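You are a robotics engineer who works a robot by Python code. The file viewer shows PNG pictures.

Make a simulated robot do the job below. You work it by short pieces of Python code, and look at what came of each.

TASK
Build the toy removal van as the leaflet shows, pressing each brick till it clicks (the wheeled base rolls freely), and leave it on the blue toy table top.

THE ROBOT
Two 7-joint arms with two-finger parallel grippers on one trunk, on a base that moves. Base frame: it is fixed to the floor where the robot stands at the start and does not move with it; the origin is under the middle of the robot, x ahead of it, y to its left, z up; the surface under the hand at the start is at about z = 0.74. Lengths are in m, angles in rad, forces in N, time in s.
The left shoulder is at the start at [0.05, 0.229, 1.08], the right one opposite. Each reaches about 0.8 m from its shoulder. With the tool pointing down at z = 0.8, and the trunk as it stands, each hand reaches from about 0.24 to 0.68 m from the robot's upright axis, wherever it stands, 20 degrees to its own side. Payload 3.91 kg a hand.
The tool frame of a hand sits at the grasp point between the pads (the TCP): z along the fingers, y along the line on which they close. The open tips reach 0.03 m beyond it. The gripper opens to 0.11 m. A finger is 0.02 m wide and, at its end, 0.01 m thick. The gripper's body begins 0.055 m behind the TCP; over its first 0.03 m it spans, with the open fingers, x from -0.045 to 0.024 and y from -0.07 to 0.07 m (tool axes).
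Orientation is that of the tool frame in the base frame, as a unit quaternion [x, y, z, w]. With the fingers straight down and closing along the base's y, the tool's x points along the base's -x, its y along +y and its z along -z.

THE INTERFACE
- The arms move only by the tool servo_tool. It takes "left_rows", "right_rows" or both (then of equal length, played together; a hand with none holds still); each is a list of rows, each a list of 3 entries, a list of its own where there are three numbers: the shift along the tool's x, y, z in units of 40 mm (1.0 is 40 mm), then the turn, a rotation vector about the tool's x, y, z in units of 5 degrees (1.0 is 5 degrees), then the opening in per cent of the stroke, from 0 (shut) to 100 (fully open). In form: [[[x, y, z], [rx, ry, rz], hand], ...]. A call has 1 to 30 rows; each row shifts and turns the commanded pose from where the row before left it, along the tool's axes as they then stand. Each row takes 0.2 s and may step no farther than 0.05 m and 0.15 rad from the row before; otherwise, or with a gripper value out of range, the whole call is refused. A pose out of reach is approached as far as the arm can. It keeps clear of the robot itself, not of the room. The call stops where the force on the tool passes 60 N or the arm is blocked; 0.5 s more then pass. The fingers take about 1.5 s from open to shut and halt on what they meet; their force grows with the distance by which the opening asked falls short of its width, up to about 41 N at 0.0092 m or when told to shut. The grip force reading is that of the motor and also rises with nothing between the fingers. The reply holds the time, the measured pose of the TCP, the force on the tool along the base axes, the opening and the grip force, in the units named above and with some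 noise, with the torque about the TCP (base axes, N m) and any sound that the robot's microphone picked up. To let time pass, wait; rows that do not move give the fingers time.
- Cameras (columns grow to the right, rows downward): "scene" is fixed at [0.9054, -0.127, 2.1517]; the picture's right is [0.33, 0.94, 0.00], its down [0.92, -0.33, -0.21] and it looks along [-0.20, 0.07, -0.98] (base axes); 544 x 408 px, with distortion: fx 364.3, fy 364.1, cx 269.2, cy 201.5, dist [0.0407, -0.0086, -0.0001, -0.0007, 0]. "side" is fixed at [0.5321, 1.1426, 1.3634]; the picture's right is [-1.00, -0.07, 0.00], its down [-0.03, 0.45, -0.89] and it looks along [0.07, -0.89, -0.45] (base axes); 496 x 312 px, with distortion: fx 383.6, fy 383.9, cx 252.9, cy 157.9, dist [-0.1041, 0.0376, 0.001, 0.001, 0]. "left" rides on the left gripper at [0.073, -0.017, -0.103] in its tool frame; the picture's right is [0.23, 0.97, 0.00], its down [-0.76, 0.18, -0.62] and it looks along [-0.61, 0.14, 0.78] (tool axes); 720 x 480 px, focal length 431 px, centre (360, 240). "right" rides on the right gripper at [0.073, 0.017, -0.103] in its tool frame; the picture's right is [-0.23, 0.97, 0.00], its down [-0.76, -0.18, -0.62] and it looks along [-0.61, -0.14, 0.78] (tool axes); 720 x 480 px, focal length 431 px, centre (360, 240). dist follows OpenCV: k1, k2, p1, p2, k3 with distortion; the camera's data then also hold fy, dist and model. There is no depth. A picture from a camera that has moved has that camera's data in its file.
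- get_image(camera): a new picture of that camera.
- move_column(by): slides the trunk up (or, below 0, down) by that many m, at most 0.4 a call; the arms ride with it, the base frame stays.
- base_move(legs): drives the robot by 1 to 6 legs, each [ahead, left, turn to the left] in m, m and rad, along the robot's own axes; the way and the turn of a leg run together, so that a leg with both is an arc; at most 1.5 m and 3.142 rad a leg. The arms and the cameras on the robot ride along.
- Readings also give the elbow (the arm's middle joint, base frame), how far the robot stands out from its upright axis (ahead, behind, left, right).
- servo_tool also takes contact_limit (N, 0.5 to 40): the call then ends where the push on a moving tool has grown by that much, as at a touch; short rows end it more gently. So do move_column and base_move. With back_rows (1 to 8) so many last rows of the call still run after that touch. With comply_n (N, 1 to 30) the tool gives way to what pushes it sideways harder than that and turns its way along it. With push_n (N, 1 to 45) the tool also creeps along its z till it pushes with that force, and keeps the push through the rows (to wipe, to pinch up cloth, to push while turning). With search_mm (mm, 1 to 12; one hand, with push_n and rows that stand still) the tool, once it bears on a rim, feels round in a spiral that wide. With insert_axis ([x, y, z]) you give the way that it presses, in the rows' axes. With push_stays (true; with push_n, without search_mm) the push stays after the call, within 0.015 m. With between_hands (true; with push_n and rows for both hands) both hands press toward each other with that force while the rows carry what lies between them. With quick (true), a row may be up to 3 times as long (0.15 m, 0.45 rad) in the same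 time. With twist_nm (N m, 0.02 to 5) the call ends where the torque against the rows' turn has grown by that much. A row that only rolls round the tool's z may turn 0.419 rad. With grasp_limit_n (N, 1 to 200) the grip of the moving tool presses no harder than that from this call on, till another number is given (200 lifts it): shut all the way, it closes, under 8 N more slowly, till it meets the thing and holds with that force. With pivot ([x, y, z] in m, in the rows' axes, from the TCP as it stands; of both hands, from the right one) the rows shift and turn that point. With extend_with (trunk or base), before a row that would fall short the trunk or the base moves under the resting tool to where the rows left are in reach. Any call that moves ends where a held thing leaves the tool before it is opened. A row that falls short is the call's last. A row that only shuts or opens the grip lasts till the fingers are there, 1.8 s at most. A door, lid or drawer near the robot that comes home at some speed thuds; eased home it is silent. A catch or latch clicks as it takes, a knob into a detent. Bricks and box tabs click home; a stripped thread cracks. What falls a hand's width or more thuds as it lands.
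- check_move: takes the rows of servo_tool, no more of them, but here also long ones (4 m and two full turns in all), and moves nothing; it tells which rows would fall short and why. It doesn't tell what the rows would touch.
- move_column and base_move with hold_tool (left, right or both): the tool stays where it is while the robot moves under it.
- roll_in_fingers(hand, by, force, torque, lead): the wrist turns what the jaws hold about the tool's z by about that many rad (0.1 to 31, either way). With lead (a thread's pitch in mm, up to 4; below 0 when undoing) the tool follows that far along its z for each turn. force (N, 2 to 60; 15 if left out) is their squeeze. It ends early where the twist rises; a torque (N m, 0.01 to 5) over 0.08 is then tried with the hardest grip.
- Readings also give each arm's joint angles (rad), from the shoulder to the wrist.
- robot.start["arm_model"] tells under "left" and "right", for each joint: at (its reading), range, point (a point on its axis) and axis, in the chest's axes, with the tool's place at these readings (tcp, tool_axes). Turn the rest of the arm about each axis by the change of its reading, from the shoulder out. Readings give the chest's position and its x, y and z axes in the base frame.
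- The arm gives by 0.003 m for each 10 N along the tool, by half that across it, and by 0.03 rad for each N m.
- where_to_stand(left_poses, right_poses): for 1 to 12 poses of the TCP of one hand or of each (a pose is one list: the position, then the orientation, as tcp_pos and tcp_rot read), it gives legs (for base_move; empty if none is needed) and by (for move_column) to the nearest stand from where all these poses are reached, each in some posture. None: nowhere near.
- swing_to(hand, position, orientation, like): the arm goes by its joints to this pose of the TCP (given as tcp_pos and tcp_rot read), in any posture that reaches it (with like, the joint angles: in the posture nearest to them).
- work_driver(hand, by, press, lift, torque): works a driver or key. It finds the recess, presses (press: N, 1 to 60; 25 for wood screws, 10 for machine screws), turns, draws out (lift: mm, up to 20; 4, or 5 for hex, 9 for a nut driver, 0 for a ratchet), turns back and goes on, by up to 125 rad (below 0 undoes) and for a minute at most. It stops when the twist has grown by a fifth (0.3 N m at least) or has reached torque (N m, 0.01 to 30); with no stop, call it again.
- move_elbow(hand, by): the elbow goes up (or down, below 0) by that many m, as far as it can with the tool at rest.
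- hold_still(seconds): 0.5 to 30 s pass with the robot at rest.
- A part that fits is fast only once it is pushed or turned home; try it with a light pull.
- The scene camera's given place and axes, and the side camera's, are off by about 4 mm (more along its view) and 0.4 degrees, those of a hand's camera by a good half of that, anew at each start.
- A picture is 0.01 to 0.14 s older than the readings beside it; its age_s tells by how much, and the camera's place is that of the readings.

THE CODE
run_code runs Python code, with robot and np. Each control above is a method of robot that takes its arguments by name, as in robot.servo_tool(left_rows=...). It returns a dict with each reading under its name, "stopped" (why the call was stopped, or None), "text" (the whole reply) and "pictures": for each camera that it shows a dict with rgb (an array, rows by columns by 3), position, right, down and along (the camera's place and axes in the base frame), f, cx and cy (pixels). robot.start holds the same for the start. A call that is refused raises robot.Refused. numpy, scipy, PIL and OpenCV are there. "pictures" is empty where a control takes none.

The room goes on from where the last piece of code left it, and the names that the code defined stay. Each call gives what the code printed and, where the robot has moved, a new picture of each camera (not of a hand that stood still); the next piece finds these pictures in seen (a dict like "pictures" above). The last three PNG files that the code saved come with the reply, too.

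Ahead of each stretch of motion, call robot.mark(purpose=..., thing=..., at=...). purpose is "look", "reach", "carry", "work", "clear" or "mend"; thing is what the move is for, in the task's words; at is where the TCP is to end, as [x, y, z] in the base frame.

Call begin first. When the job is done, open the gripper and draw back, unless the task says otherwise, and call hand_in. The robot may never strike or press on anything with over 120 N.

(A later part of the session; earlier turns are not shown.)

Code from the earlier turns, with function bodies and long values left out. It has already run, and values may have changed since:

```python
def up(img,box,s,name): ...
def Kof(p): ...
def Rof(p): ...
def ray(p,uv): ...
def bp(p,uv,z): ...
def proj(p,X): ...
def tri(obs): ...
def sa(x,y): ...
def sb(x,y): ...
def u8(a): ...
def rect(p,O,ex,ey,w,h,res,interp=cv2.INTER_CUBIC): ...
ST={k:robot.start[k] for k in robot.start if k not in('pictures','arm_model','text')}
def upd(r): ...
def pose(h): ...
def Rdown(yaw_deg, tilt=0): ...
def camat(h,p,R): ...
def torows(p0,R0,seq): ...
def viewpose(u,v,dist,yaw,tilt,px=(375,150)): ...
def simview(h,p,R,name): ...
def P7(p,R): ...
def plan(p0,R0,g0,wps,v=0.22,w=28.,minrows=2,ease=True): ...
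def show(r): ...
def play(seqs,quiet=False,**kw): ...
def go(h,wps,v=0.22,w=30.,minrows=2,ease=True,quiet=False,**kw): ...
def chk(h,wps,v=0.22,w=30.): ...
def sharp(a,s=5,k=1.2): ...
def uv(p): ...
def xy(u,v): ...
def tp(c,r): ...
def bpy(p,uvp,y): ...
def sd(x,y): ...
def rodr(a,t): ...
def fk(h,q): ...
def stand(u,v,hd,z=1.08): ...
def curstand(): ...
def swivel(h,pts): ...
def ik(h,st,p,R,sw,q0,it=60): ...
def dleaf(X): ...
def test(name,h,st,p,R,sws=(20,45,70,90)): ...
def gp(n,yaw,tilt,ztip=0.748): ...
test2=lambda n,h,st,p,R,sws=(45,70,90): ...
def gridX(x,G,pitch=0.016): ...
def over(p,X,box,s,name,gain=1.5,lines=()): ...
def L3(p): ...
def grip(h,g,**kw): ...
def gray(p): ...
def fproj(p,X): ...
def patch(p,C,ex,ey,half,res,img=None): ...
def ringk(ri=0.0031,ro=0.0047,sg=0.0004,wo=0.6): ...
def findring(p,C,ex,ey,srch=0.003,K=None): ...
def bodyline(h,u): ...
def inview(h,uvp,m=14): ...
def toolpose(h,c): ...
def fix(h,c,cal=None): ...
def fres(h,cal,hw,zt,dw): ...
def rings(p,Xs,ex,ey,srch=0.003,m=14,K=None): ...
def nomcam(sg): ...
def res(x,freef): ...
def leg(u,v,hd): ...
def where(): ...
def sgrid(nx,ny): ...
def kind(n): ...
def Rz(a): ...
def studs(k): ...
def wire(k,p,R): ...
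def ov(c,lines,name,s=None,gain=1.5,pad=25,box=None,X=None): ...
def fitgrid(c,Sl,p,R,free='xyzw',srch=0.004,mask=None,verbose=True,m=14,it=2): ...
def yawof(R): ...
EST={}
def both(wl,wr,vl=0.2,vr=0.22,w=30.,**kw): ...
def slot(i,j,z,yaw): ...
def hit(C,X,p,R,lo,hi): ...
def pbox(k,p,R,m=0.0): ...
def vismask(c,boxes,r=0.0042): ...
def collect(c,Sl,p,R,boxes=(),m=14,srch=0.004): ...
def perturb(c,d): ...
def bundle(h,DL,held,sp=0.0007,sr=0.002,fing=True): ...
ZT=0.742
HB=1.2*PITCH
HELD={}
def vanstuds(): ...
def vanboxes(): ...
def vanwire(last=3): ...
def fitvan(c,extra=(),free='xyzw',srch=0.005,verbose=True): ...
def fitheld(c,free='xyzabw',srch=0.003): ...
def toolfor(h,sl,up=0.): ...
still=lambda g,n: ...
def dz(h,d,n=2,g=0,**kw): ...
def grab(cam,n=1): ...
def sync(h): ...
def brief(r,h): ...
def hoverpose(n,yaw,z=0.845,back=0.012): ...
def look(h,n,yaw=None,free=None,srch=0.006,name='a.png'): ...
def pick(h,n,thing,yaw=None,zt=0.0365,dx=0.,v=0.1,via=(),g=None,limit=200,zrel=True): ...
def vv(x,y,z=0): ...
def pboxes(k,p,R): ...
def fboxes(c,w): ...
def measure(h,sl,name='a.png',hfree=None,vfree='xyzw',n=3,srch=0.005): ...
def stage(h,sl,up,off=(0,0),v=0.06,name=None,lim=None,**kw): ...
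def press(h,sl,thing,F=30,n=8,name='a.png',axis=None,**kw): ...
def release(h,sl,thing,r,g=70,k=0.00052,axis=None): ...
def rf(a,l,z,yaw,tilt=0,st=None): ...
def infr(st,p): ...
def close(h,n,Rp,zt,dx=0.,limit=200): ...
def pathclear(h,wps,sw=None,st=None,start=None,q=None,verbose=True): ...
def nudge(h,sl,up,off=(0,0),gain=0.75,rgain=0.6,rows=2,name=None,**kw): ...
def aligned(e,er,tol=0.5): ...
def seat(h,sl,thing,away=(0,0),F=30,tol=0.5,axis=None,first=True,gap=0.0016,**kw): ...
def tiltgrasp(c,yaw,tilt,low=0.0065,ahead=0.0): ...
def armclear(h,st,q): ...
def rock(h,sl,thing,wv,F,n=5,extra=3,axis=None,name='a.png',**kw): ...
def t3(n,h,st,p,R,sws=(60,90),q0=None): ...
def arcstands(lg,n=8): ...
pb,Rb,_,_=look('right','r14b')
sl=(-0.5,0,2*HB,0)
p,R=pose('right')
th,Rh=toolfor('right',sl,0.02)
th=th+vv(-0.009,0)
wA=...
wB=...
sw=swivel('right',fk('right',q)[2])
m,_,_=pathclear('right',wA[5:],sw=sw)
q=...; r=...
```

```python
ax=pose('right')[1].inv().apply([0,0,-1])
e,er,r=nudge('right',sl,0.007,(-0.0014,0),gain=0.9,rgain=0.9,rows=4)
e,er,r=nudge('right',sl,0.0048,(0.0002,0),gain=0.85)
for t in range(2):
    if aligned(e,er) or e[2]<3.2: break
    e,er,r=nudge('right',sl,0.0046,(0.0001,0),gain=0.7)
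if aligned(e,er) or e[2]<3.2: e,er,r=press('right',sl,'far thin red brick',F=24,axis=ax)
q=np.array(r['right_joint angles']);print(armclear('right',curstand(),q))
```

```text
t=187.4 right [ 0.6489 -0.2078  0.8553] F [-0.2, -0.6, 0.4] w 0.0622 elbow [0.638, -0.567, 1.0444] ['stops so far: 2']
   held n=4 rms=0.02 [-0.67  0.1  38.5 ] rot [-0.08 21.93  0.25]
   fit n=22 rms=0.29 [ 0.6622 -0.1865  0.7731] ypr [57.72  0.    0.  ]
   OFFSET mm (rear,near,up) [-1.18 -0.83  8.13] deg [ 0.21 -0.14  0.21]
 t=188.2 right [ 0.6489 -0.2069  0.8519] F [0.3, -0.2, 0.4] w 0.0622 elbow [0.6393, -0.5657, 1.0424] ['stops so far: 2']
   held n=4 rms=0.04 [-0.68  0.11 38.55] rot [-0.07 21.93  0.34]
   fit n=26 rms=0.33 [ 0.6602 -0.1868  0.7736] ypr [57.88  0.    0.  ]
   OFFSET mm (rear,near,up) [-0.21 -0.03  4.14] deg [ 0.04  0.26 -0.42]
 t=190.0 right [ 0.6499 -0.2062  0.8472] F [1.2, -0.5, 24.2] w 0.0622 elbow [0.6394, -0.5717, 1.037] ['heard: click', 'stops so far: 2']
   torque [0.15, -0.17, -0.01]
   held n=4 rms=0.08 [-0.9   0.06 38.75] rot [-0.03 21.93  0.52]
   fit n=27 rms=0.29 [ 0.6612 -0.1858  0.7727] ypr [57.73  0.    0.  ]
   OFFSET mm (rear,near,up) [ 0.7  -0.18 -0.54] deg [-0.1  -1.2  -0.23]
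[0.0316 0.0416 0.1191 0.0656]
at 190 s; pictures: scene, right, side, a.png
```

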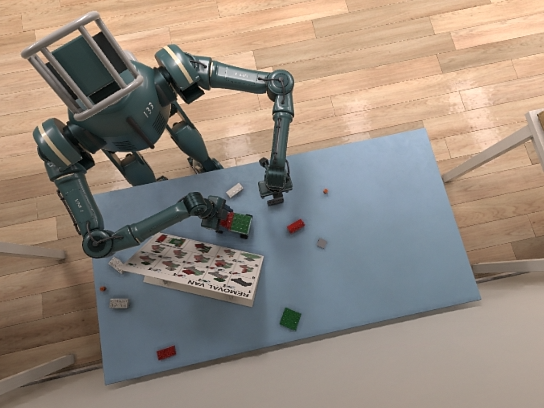

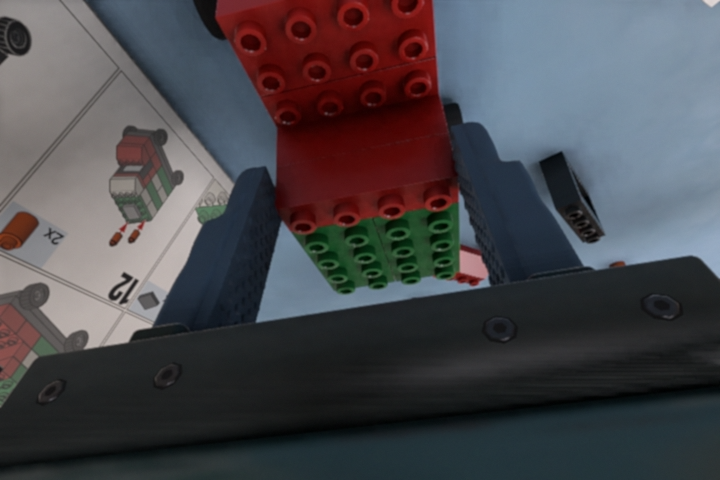

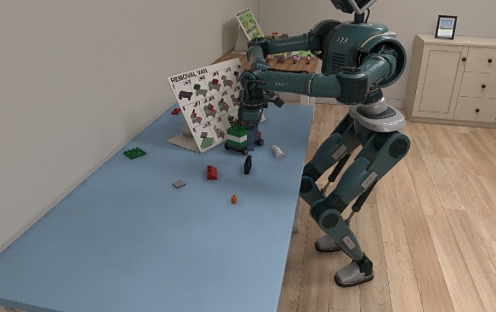

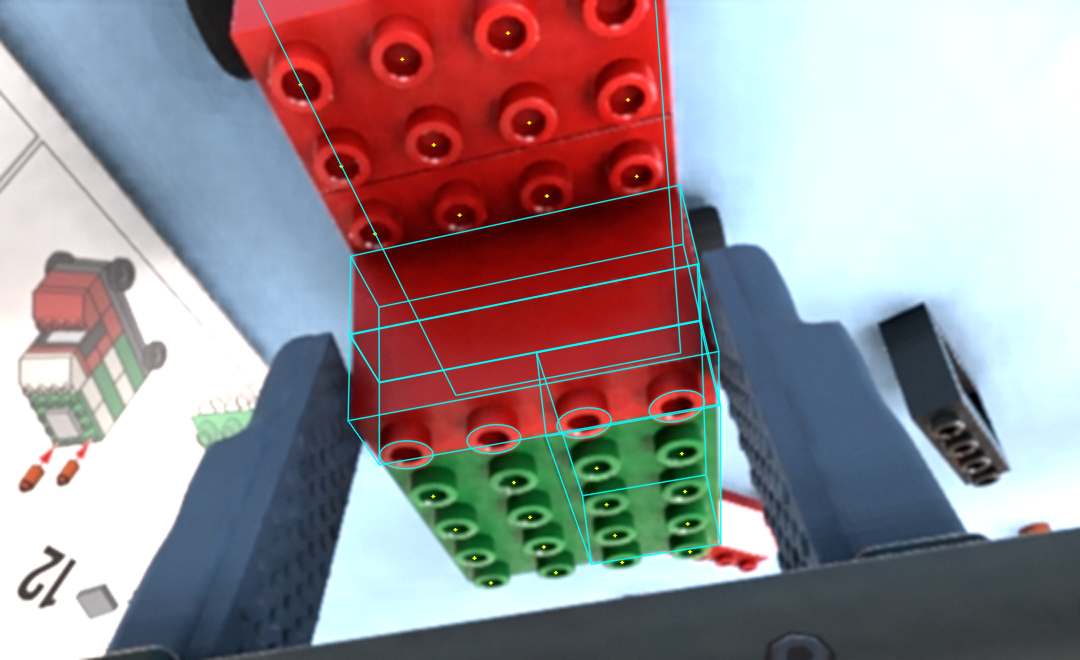

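```python
p,R=release('right',sl,'far thin red brick',r,k=0.00044)
sync('left')
pp,Rp=EST['rplate'];ywp=yawof(Rp)
pgP,RgP=tiltgrasp(pp,ywp,36,0.001,0.006)
phP=pgP+Rz(ywp).apply([-0.04,-0.012,0.04])
wr=[(p+vv(-0.012,0,0.035),R,70),(np.array([0.615,-0.29,0.98]),Rdown(53,22),73),(np.array([0.68,-0.43,1.105]),Rdown(35,22),73),(np.array([0.80,-0.64,1.10]),Rdown(5,25),73),(np.array([0.89,-0.66,0.94]),Rdown(0,32),73),(np.array([0.93,-0.62,0.85]),Rdown(ywp,36),73),(phP,RgP,73)]
m,_,q=pathclear('right',wr,sw=90);pathclear('right',wr,sw=98);print(armclear('right',curstand(),q),chk('right',wr))
pathclear('right',[(pgP,RgP,73)],sw=90,start=(phP,RgP),q=q)
pw,Rw=EST['window'];Rt=Rdown(yawof(Rw));tg=np.r_[pw[:2],ZT+0.041]+Rt.apply([0.0055,0,0])
wl=[(tg+[0,0,0.045],Rt,73),(tg,Rt,73)]
if m.min()>0.028:
    robot.mark(purpose='reach',thing='window',at=L3(tg))
    r=both(wl,wr,vl=0.05,vr=0.2,w=35,quiet=True);brief(r,'left');brief(r,'right');q=np.array(r['right_joint angles']);print(q,swivel('right',fk('right',q)[2]),armclear('right',curstand(),q))
    pw,Rw,_,_=look('left','window',name=None);pt,Rt=pose('left');print('window in tool',Rt.inv().apply(pw-pt))
    look('right','rplate')
```

```text
t=191.0 right [ 0.6484 -0.2066  0.8471] F [0.5, 0.0, 4.9] w 0.0622 elbow [0.6382, -0.5617, 1.0395] ['stops so far: 2']
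 t=191.6 right [ 0.6484 -0.2066  0.8472] F [0.2, -0.6, 2.5] w 0.0622 elbow [0.64, -0.5671, 1.0412] ['stops so far: 2']
 t=192.1 right [ 0.6485 -0.2073  0.8464] F [0.1, -0.3, -0.1] w 0.0773 elbow [0.6401, -0.5649, 1.0382] ['stops so far: 2']
   leaflet clearance (upper,fore,wrist,hand) [0.039 0.036 0.073 0.067] ik err 0.0000 sw 90 
   qmin [ 1.32  0.27 -2.06  1.11 -2.16  0.93 -2.47] qmax [ 2.45  1.23 -1.41  2.05 -1.37  1.61 -2.2 ]
   leaflet clearance (upper,fore,wrist,hand) [0.029 0.037 0.073 0.067] ik err 0.0000 sw 98 
   qmin [ 1.19  0.27 -1.72  1.11 -2.24  0.99 -2.46] qmax [ 2.19  1.24 -1.22  2.05 -1.45  1.73 -2.22]
[0.1456 0.0365 0.0836 0.1504] every row is in reach
   leaflet clearance (upper,fore,wrist,hand) [0.081 0.024 0.093 0.162] ik err 0.0000 sw 90 
   qmin [ 1.28  0.55 -1.5   0.67 -2.14  0.79 -2.49] qmax [ 1.31  0.73 -1.5   1.02 -2.04  0.9  -2.32]
 t=197.7 left [ 0.6266 -0.0017  0.7821] F [1.0, 0.3, -0.5] w 0.0803 elbow [0.3516, 0.1032, 1.0324] ['stops so far: 2']
 t=197.7 right [ 0.9702 -0.5694  0.8117] F [0.4, 0.0, -0.3] w 0.0802 elbow [0.6125, -0.7286, 1.0228] ['stops so far: 2']
[ 1.328  0.782 -1.522  1.117 -2.145  0.927 -2.272] 89.10480263393747 [0.1473 0.0371 0.0835 0.1506]
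   fit n=4 rms=0.03 [ 0.6323 -0.0038  0.7432] ypr [-4.85  0.    0.  ]
window in tool [-0.0045 -0.0005  0.0401]
   fit n=8 rms=0.13 [ 1.0241 -0.5564  0.7405] ypr [-1.68  0.    0.  ]
at 198 s; pictures: scene, right, left, side, a.png
```

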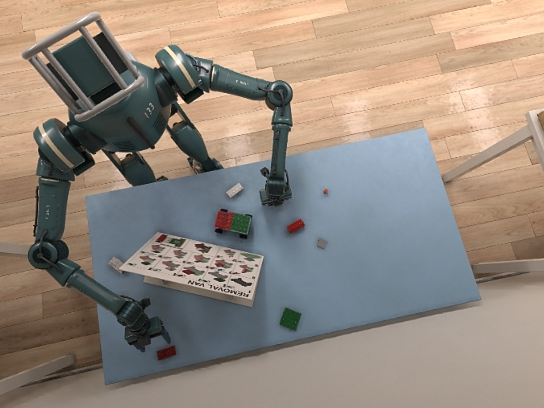

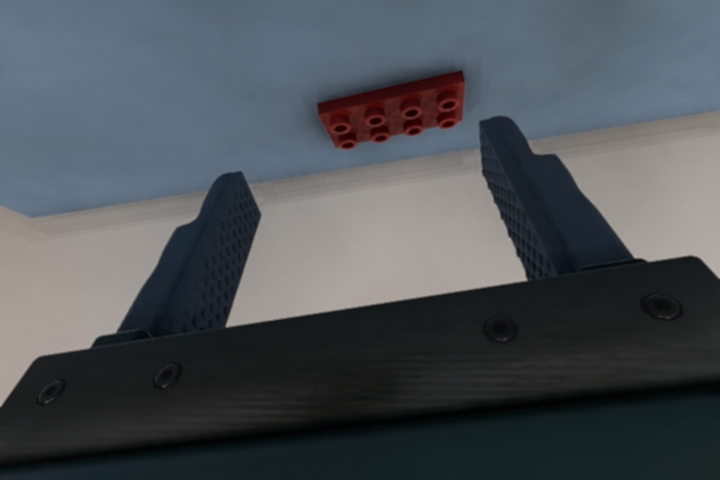

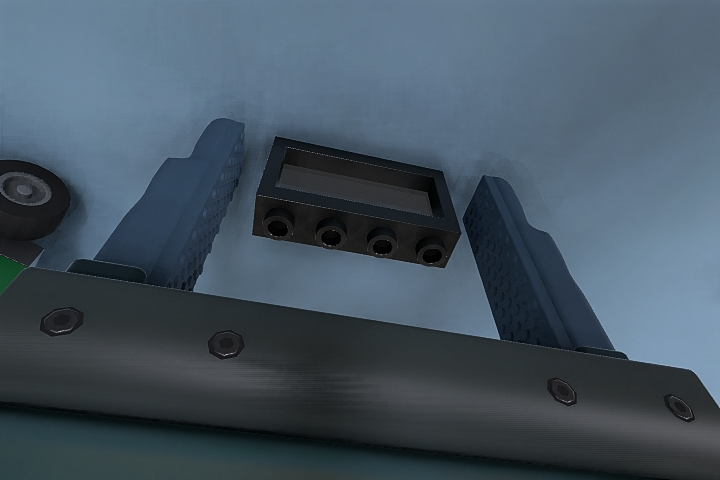

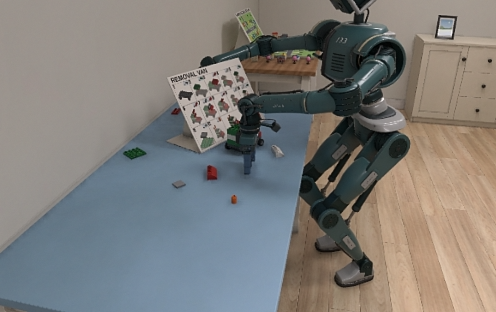

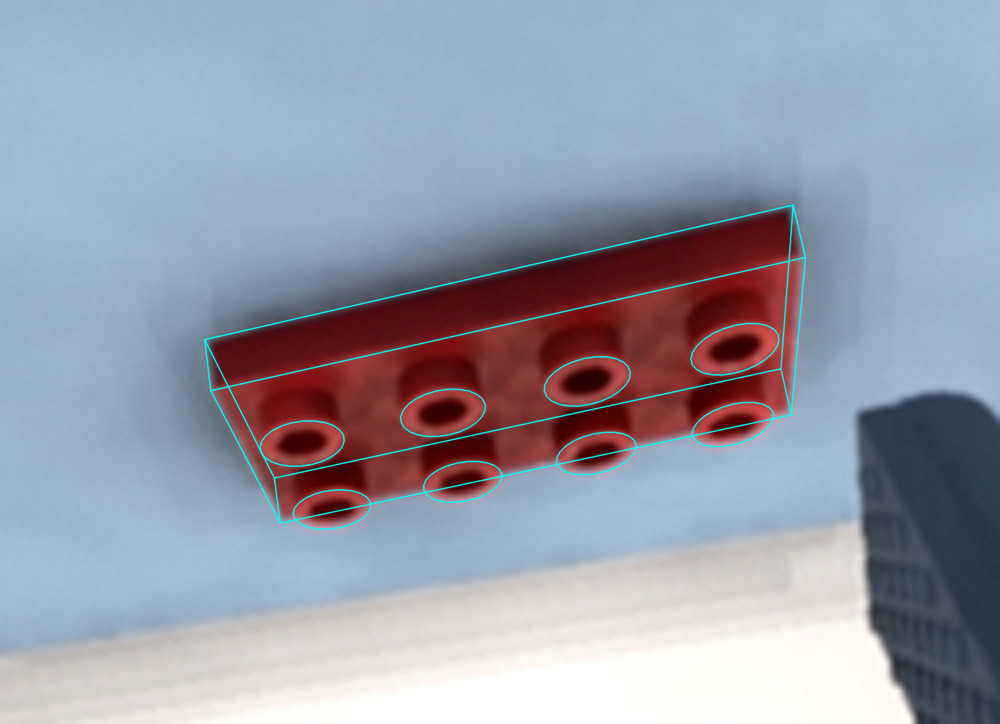

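```python
robot.mark(purpose='reach',thing='window',at=L3(pose('left')[0]))
c=close('left','window',Rw,0)
sl=(-1.5,0,HB,0)
p,R=pose('left');th,Rh=toolfor('left',sl,0.018);th=th+vv(-0.009,0)
wl=[(p+[0,0,0.05],R,0),(p+[-0.015,-0.05,0.108],Rdown(12),0),(th+vv(-0.018,0.01,0.035),Rdown(54),0),(th,Rh,0)]
m,e_,q=pathclear('left',wl)
if m.min()>0.025:
    robot.mark(purpose='carry',thing='window',at=L3(toolfor('left',sl)[0]))
    r=go('left',wl,v=0.14,w=35,quiet=True);brief(r,'left')
    _=measure('left',sl,srch=0.006)
```

```text
width 0.0627 40.5 None
   held n=4 rms=0.04 [-4.75 -0.22 40.45] rot [0.15 0.18 0.02]
   leaflet clearance (upper,fore,wrist,hand) [0.429 0.18  0.125 0.068] ik err 0.0000 sw 87 
   qmin [ 1.42  0.36 -1.65  1.53  1.47 -1.54  0.35] qmax [ 1.62  0.81 -1.62  1.75  1.6  -1.41  1.96]
 t=202.1 left [ 0.6406 -0.2165  0.85  ] F [-0.2, 0.0, 0.4] w 0.0627 elbow [0.4495, 0.0163, 1.0552] ['stops so far: 2']
   held n=4 rms=0.03 [-4.73 -0.23 40.35] rot [ 0.15  0.18 -0.14]
   fit n=12 rms=0.11 [ 0.6616 -0.1869  0.7753] ypr [57.74  0.    0.  ]
   OFFSET mm (rear,near,up) [-7.46  1.55 15.61] deg [-0.1   0.32 -0.16]
at 202 s; pictures: scene, left, side, a.png
```

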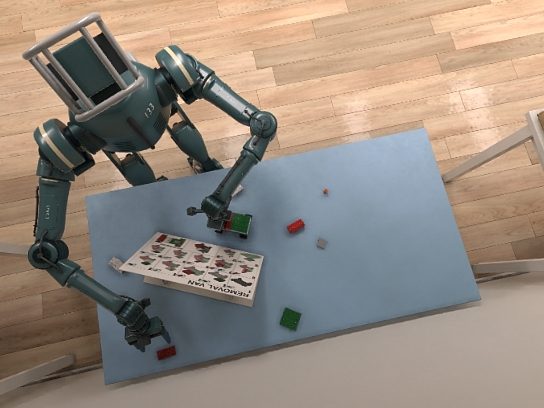

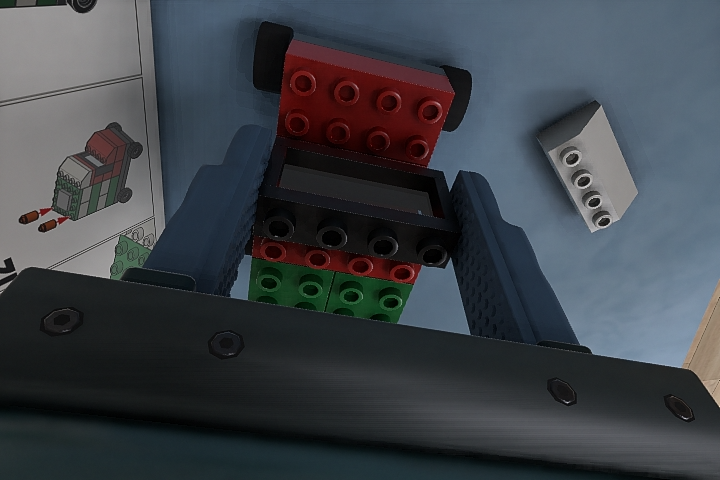

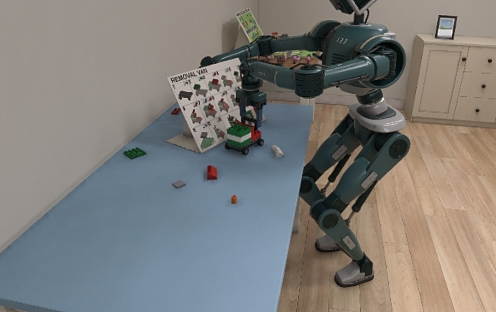

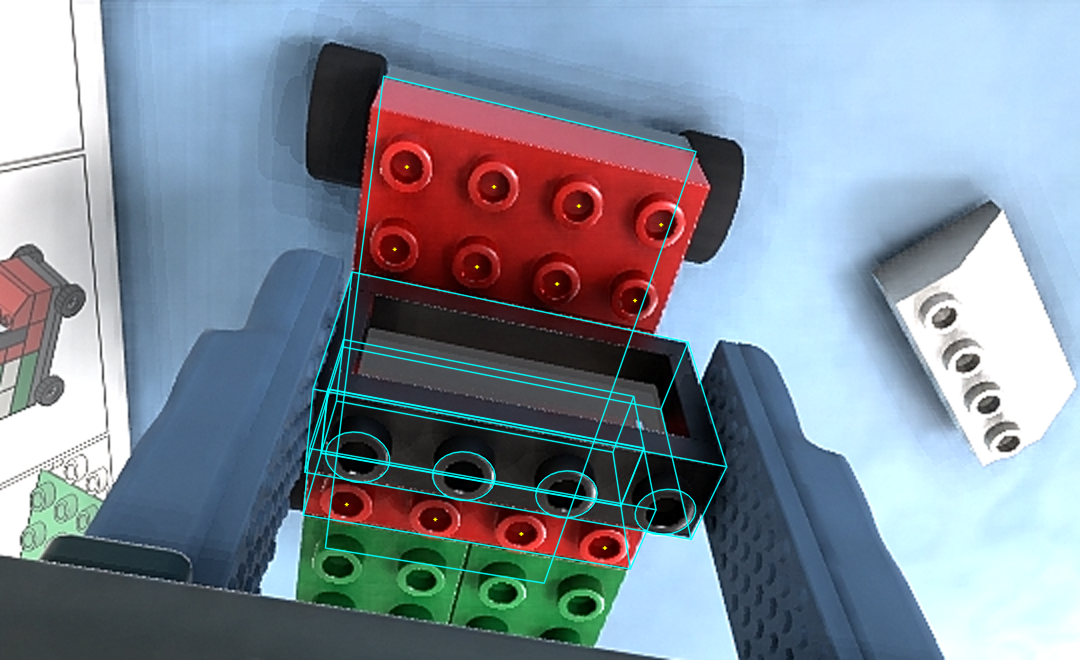

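```python
e,er,r=seat('left',sl,'window',(-1,0),F=24,gap=0.0014)
```

```text
t=203.2 left [ 0.645  -0.2127  0.8423] F [0.1, 0.6, 0.2] w 0.0627 elbow [0.4497, 0.014, 1.0508] ['stops so far: 2']
   held n=4 rms=0.02 [-4.73 -0.24 40.35] rot [ 0.15  0.18 -0.15]
   fit n=12 rms=0.09 [ 0.6603 -0.187   0.7744] ypr [57.81  0.    0.  ]
   OFFSET mm (rear,near,up) [-2.33  0.62  7.37] deg [-0.15  0.25  0.28]
 t=204.0 left [ 0.6469 -0.2105  0.8362] F [-0.5, -0.5, -0.3] w 0.0627 elbow [0.4514, 0.0166, 1.0482] ['stops so far: 2']
   held n=4 rms=0.02 [-4.73 -0.23 40.35] rot [ 0.15  0.18 -0.15]
   fit n=12 rms=0.10 [ 0.6609 -0.1869  0.7745] ypr [57.74  0.    0.  ]
   OFFSET mm (rear,near,up) [0.27 0.27 3.77] deg [-0.08 -0.15  0.28]
 t=206.0 left [ 0.646  -0.2111  0.8338] F [-4.6, 2.2, 24.7] w 0.0627 elbow [0.4472, 0.0157, 1.0437] ['heard: click', 'stops so far: 2']
   torque [0.14, 0.2, -0.03]
   held n=4 rms=0.04 [-4.68 -0.22 40.34] rot [ 0.15  0.18 -0.15]
   fit n=12 rms=0.09 [ 0.6603 -0.1877  0.7742] ypr [57.71  0.    0.  ]
   OFFSET mm (rear,near,up) [ 0.27  0.04 -0.25] deg [ 0.03 -0.44  0.26]
at 206 s; pictures: scene, left, side, a.png
```

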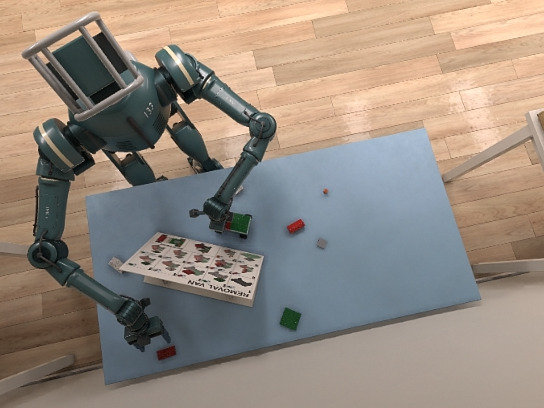

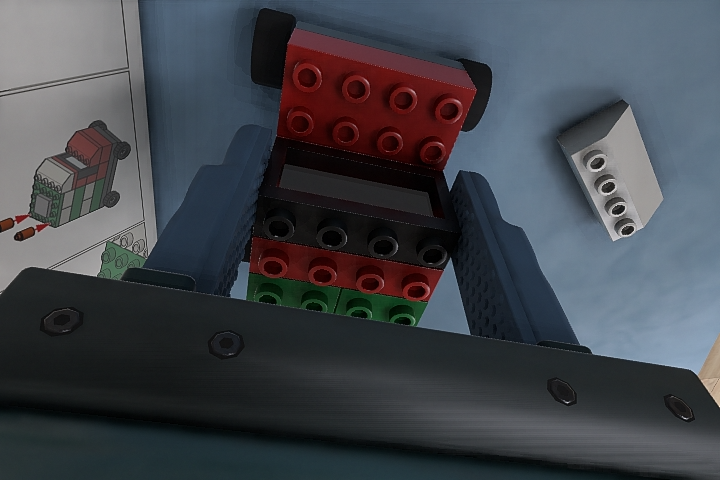

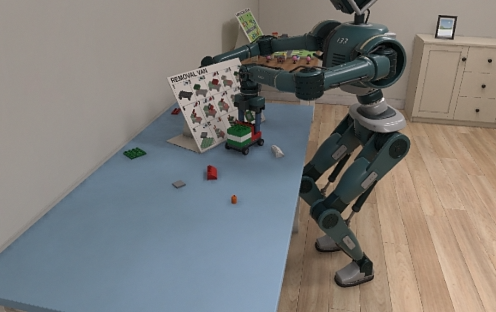

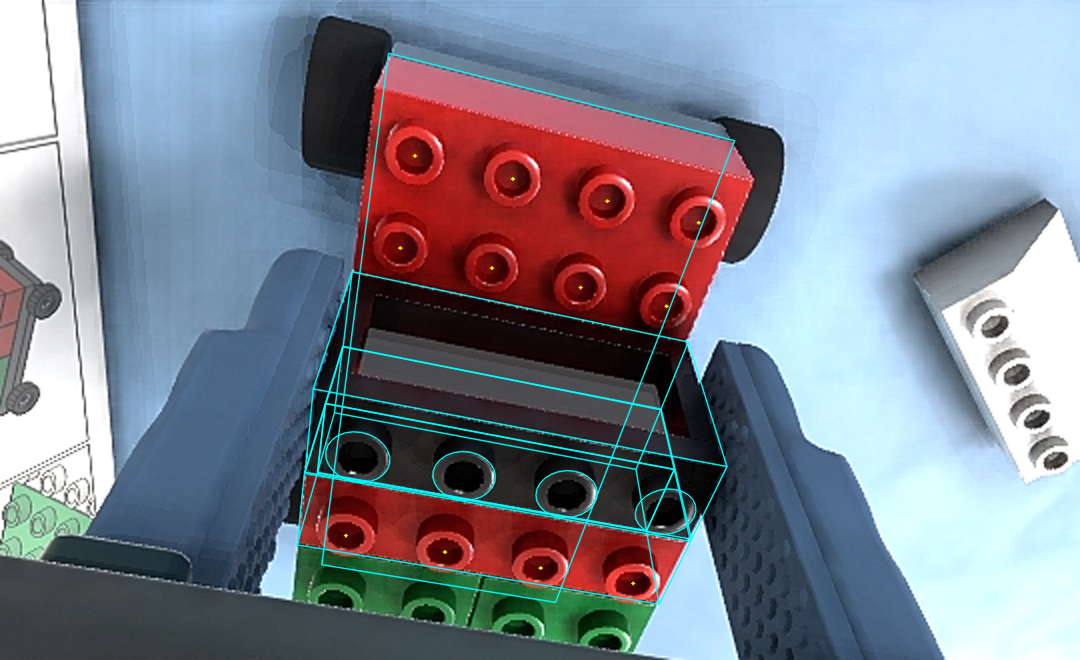

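```python
p,R=release('left',sl,'window',r,k=0.00049)
EST['rslope']=(np.array([0.748,0.0405,ZT]),Rz(10.7));pr=EST['rslope'][0]
via=[(p+vv(-0.004,0,0.05),R,70),(p+[0.02,0.07,0.065],Rdown(45),73),(np.r_[pr[:2]+[-0.008,-0.01],0.845],Rdown(11),73)]
tg=np.r_[pr[:2],ZT+0.0345]
m,_,_=pathclear('left',via+[(tg,Rdown(10.7),73)]);ck=chk('left',via+[(tg+[0.002,0,0],Rdown(10.7),73)]);print(ck)
if ck.startswith('every'):
    pick('left','rslope','red slope',zt=0.0345,v=0.15,g=73,via=via)
    sl=(-3,0,HB,0)
    p,R=pose('left');th,Rh=toolfor('left',sl,0.018);th=th+vv(-0.009,0)
    wl=[(p+[-0.005,0,0.05],R,0),(p+[-0.07,-0.06,0.105],Rdown(25),0),(th+vv(-0.008,0.03,0.045),Rdown(54),0),(th,Rh,0)]
    m,e_,q=pathclear('left',wl)
    if m.min()>0.025:
        robot.mark(purpose='carry',thing='red slope',at=L3(toolfor('left',sl)[0]))
        r=go('left',wl,v=0.15,w=35,quiet=True);brief(r,'left')
        _=measure('left',sl,srch=0.006)
```

```text
t=207.1 left [ 0.6454 -0.2117  0.8345] F [0.9, 0.1, -1.1] w 0.0627 elbow [0.4486, 0.0125, 1.0465] ['stops so far: 2']
 t=207.8 left [ 0.6465 -0.2114  0.8351] F [-0.1, -0.5, 0.1] w 0.0767 elbow [0.4517, 0.0154, 1.0463] ['stops so far: 2']
   leaflet clearance (upper,fore,wrist,hand) [0.396 0.183 0.128 0.071] ik err 0.0000 sw 91 
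   qmin [ 1.38  0.32 -1.58  0.55  1.5  -1.6   0.12] qmax [ 1.58  0.52 -1.54  1.62  1.57 -1.4   1.95]
every row is in reach
 t=211.2 left [0.7507 0.0425 0.7763] F [0.6, -0.2, -0.2] w 0.0809 elbow [0.4576, -0.0089, 1.0194] ['stops so far: 2']
   width 0.0625 40.9 None
   held n=4 rms=0.05 [ 2.56 -0.15 33.68] rot [-0.1  -0.07  0.07]
   leaflet clearance (upper,fore,wrist,hand) [0.403 0.178 0.122 0.065] ik err 0.0000 sw 93 
   qmin [ 1.4   0.34 -1.57  0.58  1.46 -1.62  0.13] qmax [ 1.53  0.64 -1.51  1.8   1.54 -1.44  2.01]
 t=215.9 left [ 0.6319 -0.2322  0.8434] F [0.6, -0.3, 0.7] w 0.0625 elbow [0.4535, 0.0124, 1.0487] ['stops so far: 2']
   held n=4 rms=0.06 [ 2.5  -0.1  33.66] rot [-0.1  -0.07  0.19]
   fit n=4 rms=0.05 [ 0.6608 -0.1878  0.7743] ypr [58.  0.  0.]
   OFFSET mm (rear,near,up) [-8.48  1.31 15.09] deg [-0.19 -0.09 -0.68]
at 216 s; pictures: scene, left, side, a.png
```

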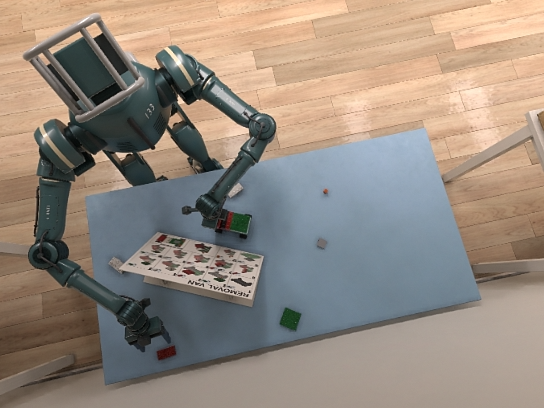

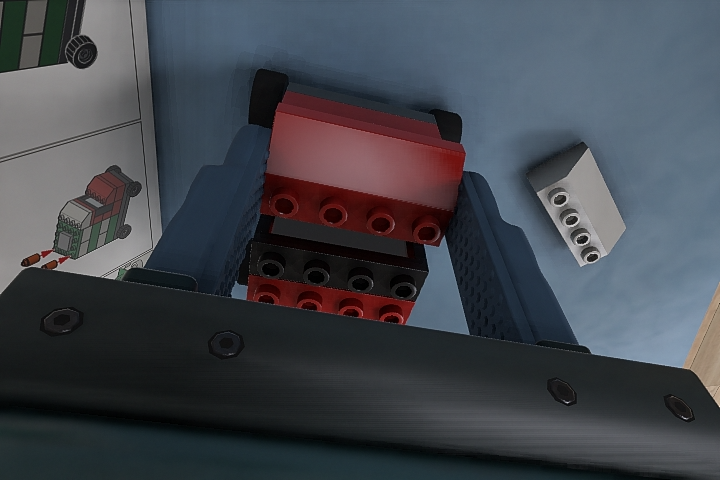

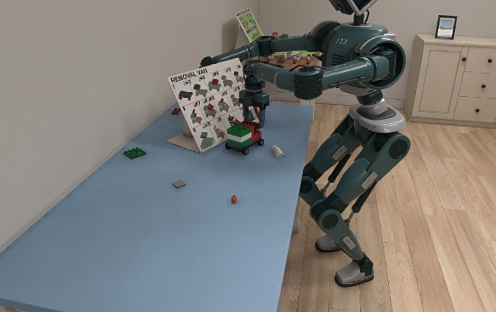

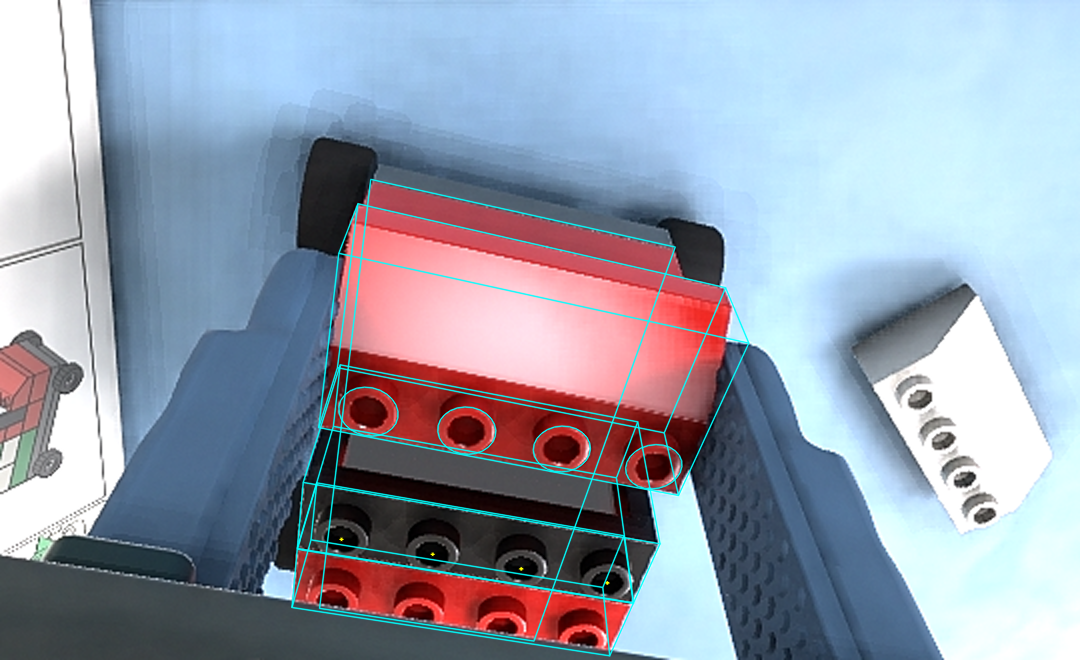

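```python
def inview(h,uvp,m=14): return m<uvp[0]<720-m and m<uvp[1]<bodyline(h,uvp[0])-13
e,er,r=seat('left',sl,'red slope',(-1,0),F=30,gap=0.0014)
```

```text
t=217.0 left [ 0.6349 -0.2283  0.8349] F [-0.1, 0.3, -0.3] w 0.0625 elbow [0.4521, 0.0111, 1.0444] ['stops so far: 2']
   held n=4 rms=0.07 [ 2.67 -0.12 33.52] rot [-0.1  -0.07  0.21]
   fit n=4 rms=0.05 [ 0.6599 -0.1878  0.7743] ypr [57.96  0.    0.  ]
   OFFSET mm (rear,near,up) [-2.53 -0.93  7.83] deg [-0.21  0.02 -0.06]
 t=217.7 left [ 0.6365 -0.2274  0.8319] F [0.2, -1.1, -1.4] w 0.0625 elbow [0.4529, 0.0103, 1.0435] ['stops so far: 2']
   held n=4 rms=0.07 [ 2.69 -0.1  33.55] rot [-0.1  -0.07  0.23]
   fit n=4 rms=0.03 [ 0.6599 -0.1881  0.7737] ypr [57.97  0.    0.  ]
   OFFSET mm (rear,near,up) [-1.02 -0.43  4.69] deg [0.37 0.15 0.38]
 t=218.4 left [ 0.6353 -0.2255  0.8321] F [0.2, 0.1, 0.8] w 0.0625 elbow [0.4483, 0.0125, 1.0453] ['stops so far: 2']
   held n=4 rms=0.07 [ 2.68 -0.08 33.59] rot [-0.1  -0.07  0.24]
   fit n=4 rms=0.03 [ 0.6597 -0.1868  0.7743] ypr [57.98  0.    0.  ]
   OFFSET mm (rear,near,up) [-0.43  0.57  4.6 ] deg [ 0.26  0.1  -0.16]
 t=219.3 left [ 0.6357 -0.2251  0.8321] F [-0.6, 0.2, -0.4] w 0.0625 elbow [0.4509, 0.0098, 1.0433] ['stops so far: 2']
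   held n=4 rms=0.07 [ 2.68 -0.09 33.6 ] rot [-0.1  -0.07  0.22]
   fit n=4 rms=0.03 [ 0.6594 -0.1869  0.7743] ypr [58.06  0.    0.  ]
   OFFSET mm (rear,near,up) [-0.5   0.12  4.63] deg [-0.17  0.14 -0.26]
!! not aligned
at 219 s; pictures: scene, left, side
```

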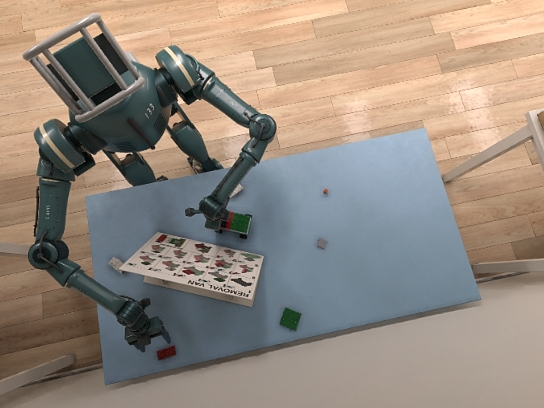

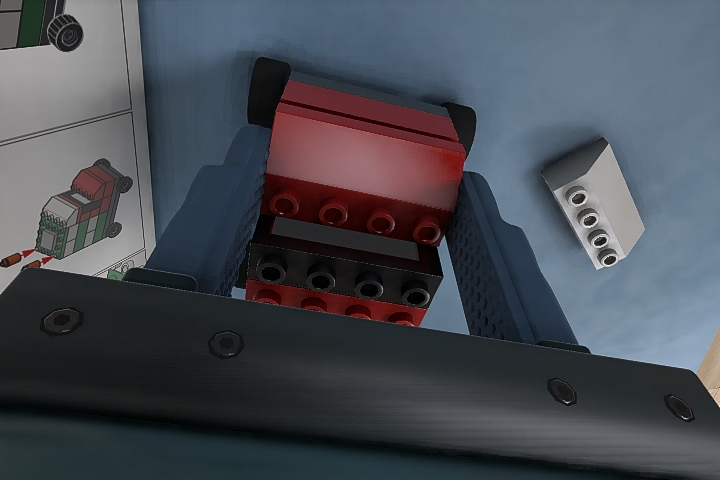

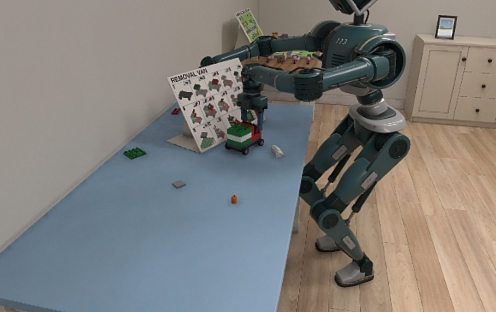

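```python
e,er,r=press('left',sl,'red slope',F=30)
```

```text
t=221.0 left [ 0.6371 -0.2266  0.8262] F [-5.3, 3.1, 30.1] w 0.0625 elbow [0.4522, 0.0104, 1.0396] ['heard: click', 'stops so far: 2']
   torque [0.07, 0.37, 0.02]
   held n=4 rms=0.12 [ 2.84 -0.11 33.42] rot [-0.1  -0.07  0.17]
   fit n=4 rms=0.05 [ 0.661  -0.1885  0.774 ] ypr [58.23  0.    0.  ]
   OFFSET mm (rear,near,up) [-0.01  0.09 -0.01] deg [-0.08 -0.05 -0.32]
at 221 s; pictures: scene, left, side, a.png
```

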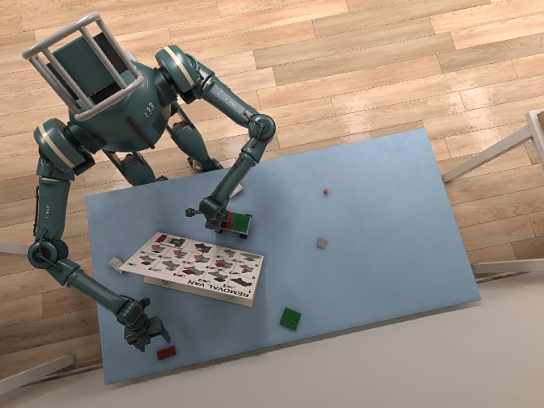

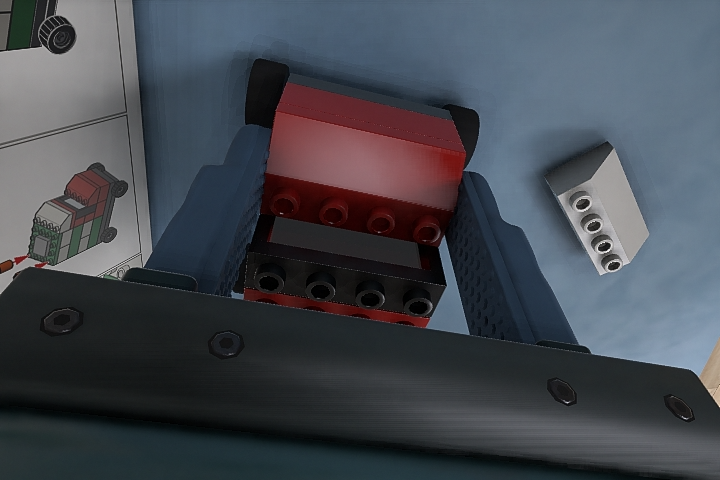

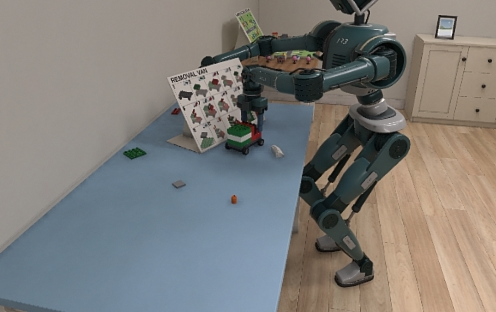

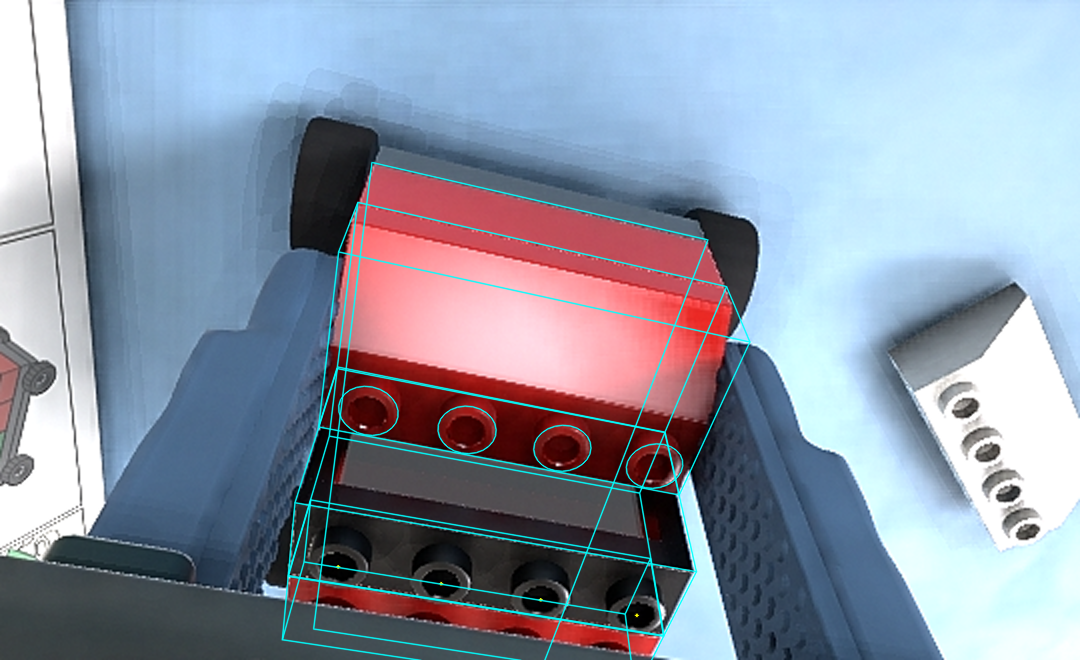

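```python
p,R=release('left',sl,'red slope',r,k=0.00049)
pp,Rp,_,_=look('right','rplate',name=None);ywp=yawof(Rp)
pgP,RgP=tiltgrasp(pp,ywp,33,0.004+(pp[2]-ZT),0.0068)
wr=[(pgP+Rz(ywp).apply([-0.008,0,0.012]),RgP,73),(pgP,RgP,73)]
wl=[(p+vv(-0.006,0,0.05),R,70),(np.array([0.575,-0.13,0.895]),Rdown(40),73),(np.array([0.535,0.01,0.875]),Rdown(18),73)]
m,_,q=pathclear('right',wr);print(chk('right',wr),chk('left',wl))
if m.min()>0.012:
    robot.mark(purpose='reach',thing='red plate',at=L3(pgP))
    r=both(wl,wr,vl=0.16,vr=0.04,w=35,quiet=True);brief(r,'left');brief(r,'right');q=np.array(r['right_joint angles']);print(q,armclear('right',curstand(),q))
    pp,Rp,_,_=look('right','rplate');pt,Rt=pose('right')
    print('finger corners in plate frame',np.array([Rp.inv().apply(pt+Rt.apply([a*0.01,0,0.0305])-pp) for a in(1,-1)]), 'roll',np.degrees(Rt.apply([0,1,0])[2]))
```

```text
t=222.1 left [ 0.6371 -0.226   0.8268] F [-0.8, 0.4, -1.0] w 0.0625 elbow [0.4524, 0.0083, 1.0389] ['stops so far: 2']
 t=222.7 left [ 0.6375 -0.2258  0.8271] F [-0.5, 0.3, 0.3] w 0.0776 elbow [0.4524, 0.0083, 1.0389] ['stops so far: 2']
   fit n=8 rms=0.13 [ 1.0236 -0.5575  0.7403] ypr [-1.46  0.    0.  ]
   leaflet clearance (upper,fore,wrist,hand) [0.069 0.016 0.095 0.162] ik err 0.0000 sw 89 
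   qmin [ 1.31  0.51 -1.53  0.59 -2.1   0.83 -2.58] qmax [ 1.33  0.73 -1.52  1.01 -1.93  0.91 -2.34]
every row is in reach every row is in reach
 t=225.4 left [0.5347 0.0113 0.8735] F [0.0, 0.5, 1.4] w 0.0803 elbow [0.2637, 0.1379, 1.0636] ['stops so far: 2']
 t=225.4 right [ 1.0137 -0.5575  0.7753] F [-0.6, 0.6, -0.3] w 0.0802 elbow [0.6321, -0.6457, 1.0011] ['stops so far: 2']
[ 1.295  0.499 -1.471  0.574 -1.965  0.833 -2.599] [0.0682 0.0158 0.1303 0.1969]
   fit n=8 rms=0.15 [ 1.0229 -0.5584  0.7403] ypr [-1.51  0.    0.  ]
finger corners in plate frame [[-0.0017 -0.0005  0.0039]
 [ 0.0151 -0.0005  0.0148]] roll 0.2186472856409438
at 225 s; pictures: scene, right, left, side, a.png
```

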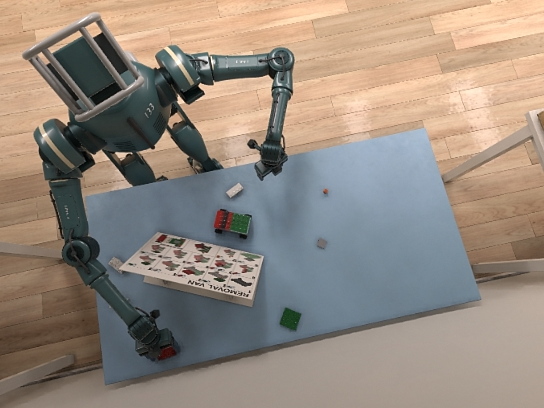

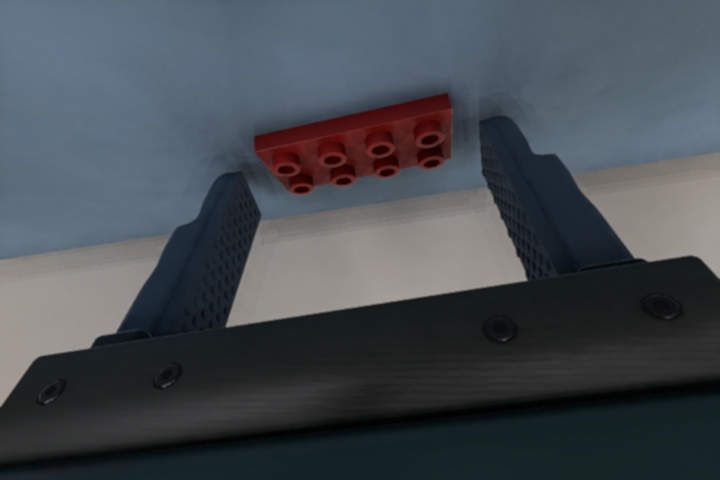

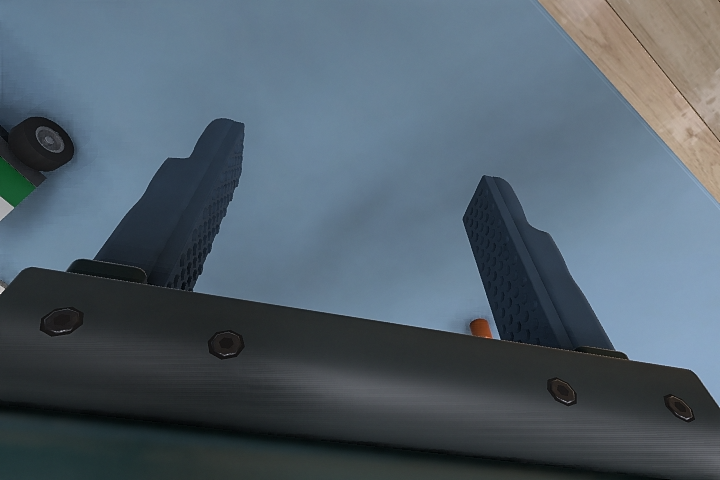

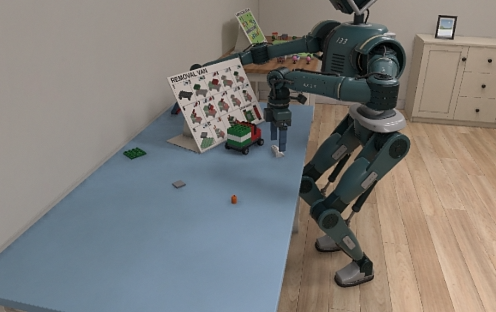

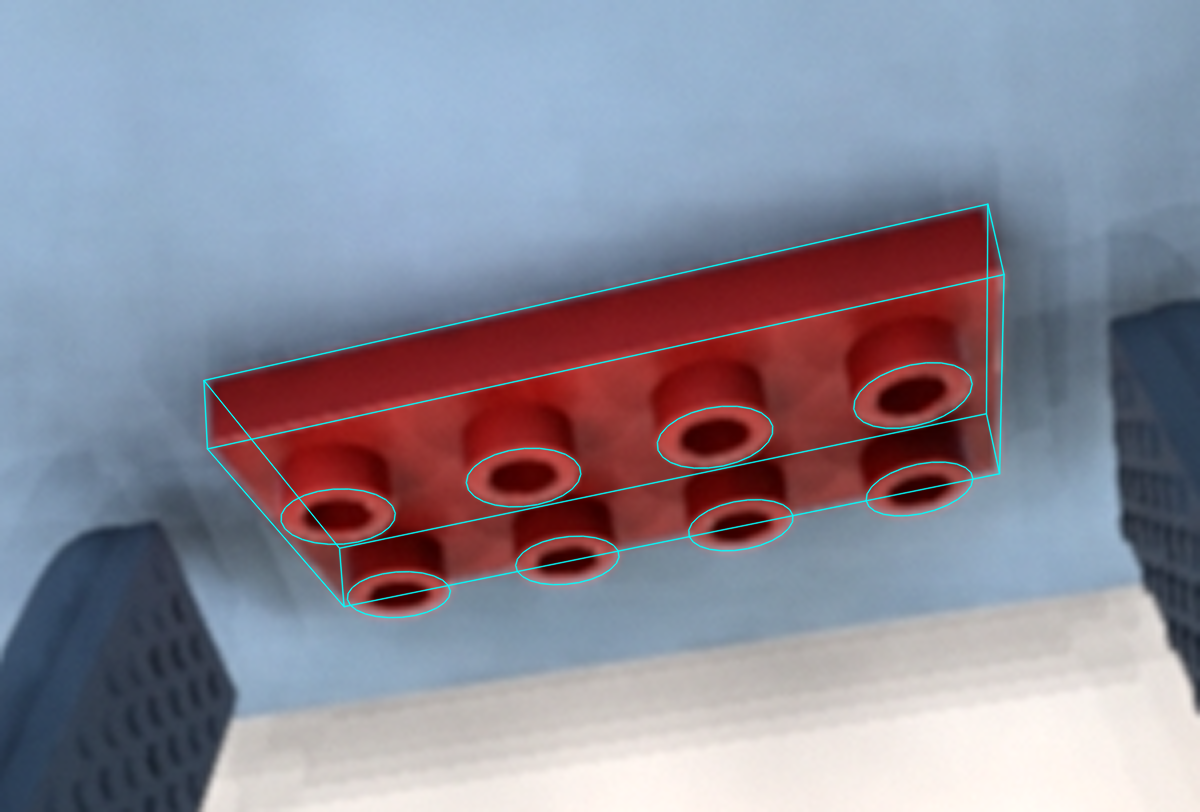

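```python
r=dz('right',-0.006,n=4,g=73,contact_limit=2.5);brief(r,'right')
pp,Rp,_,_=look('right','rplate',name=None);pt,Rt=pose('right')
print('finger corners in plate frame',np.array([Rp.inv().apply(pt+Rt.apply([a*0.01,0,0.0305])-pp) for a in(1,-1)]))
c=close('right','rplate',Rp,0);print(ST['right_wrist_force'])
sv=HELD['right'];hp_,hR_=fitheld(c,'xyzabw');HELD['right']=sv;print(hR_.as_euler('ZYX',degrees=True))
pt,Rt=c['tool'];print('corner',hR_.inv().apply(pt+Rt.apply([0.01,0,0.0305])-hp_))
ov(c,wire('p24',hp_,hR_),'a.png',gain=2,pad=50,s=4)
```

```text
t=226.4 right [ 1.0141 -0.5562  0.7711] F [-0.2, 0.6, 2.5] w 0.0803 elbow [0.6337, -0.6405, 1.0008] ['stops so far: 2']
   fit n=8 rms=0.17 [ 1.0243 -0.5576  0.7407] ypr [-1.57  0.    0.  ]
finger corners in plate frame [[-0.0014  0.0004 -0.0007]
 [ 0.0153  0.0004  0.0102]]
   width 0.0626 40.5 None
   held n=8 rms=0.12 [ 8.11  0.01 30.68] rot [ 0.25 33.04  0.21]
[0.9, -0.3, 3.5]
   held n=8 rms=0.06 [ 8.07  0.05 30.71] rot [-0.04 32.77  0.06]
[-1.5998 -0.4995  0.0454]
corner [-0.0017 -0.0001 -0.0009]
at 228 s; pictures: scene, right, side, a.png
```

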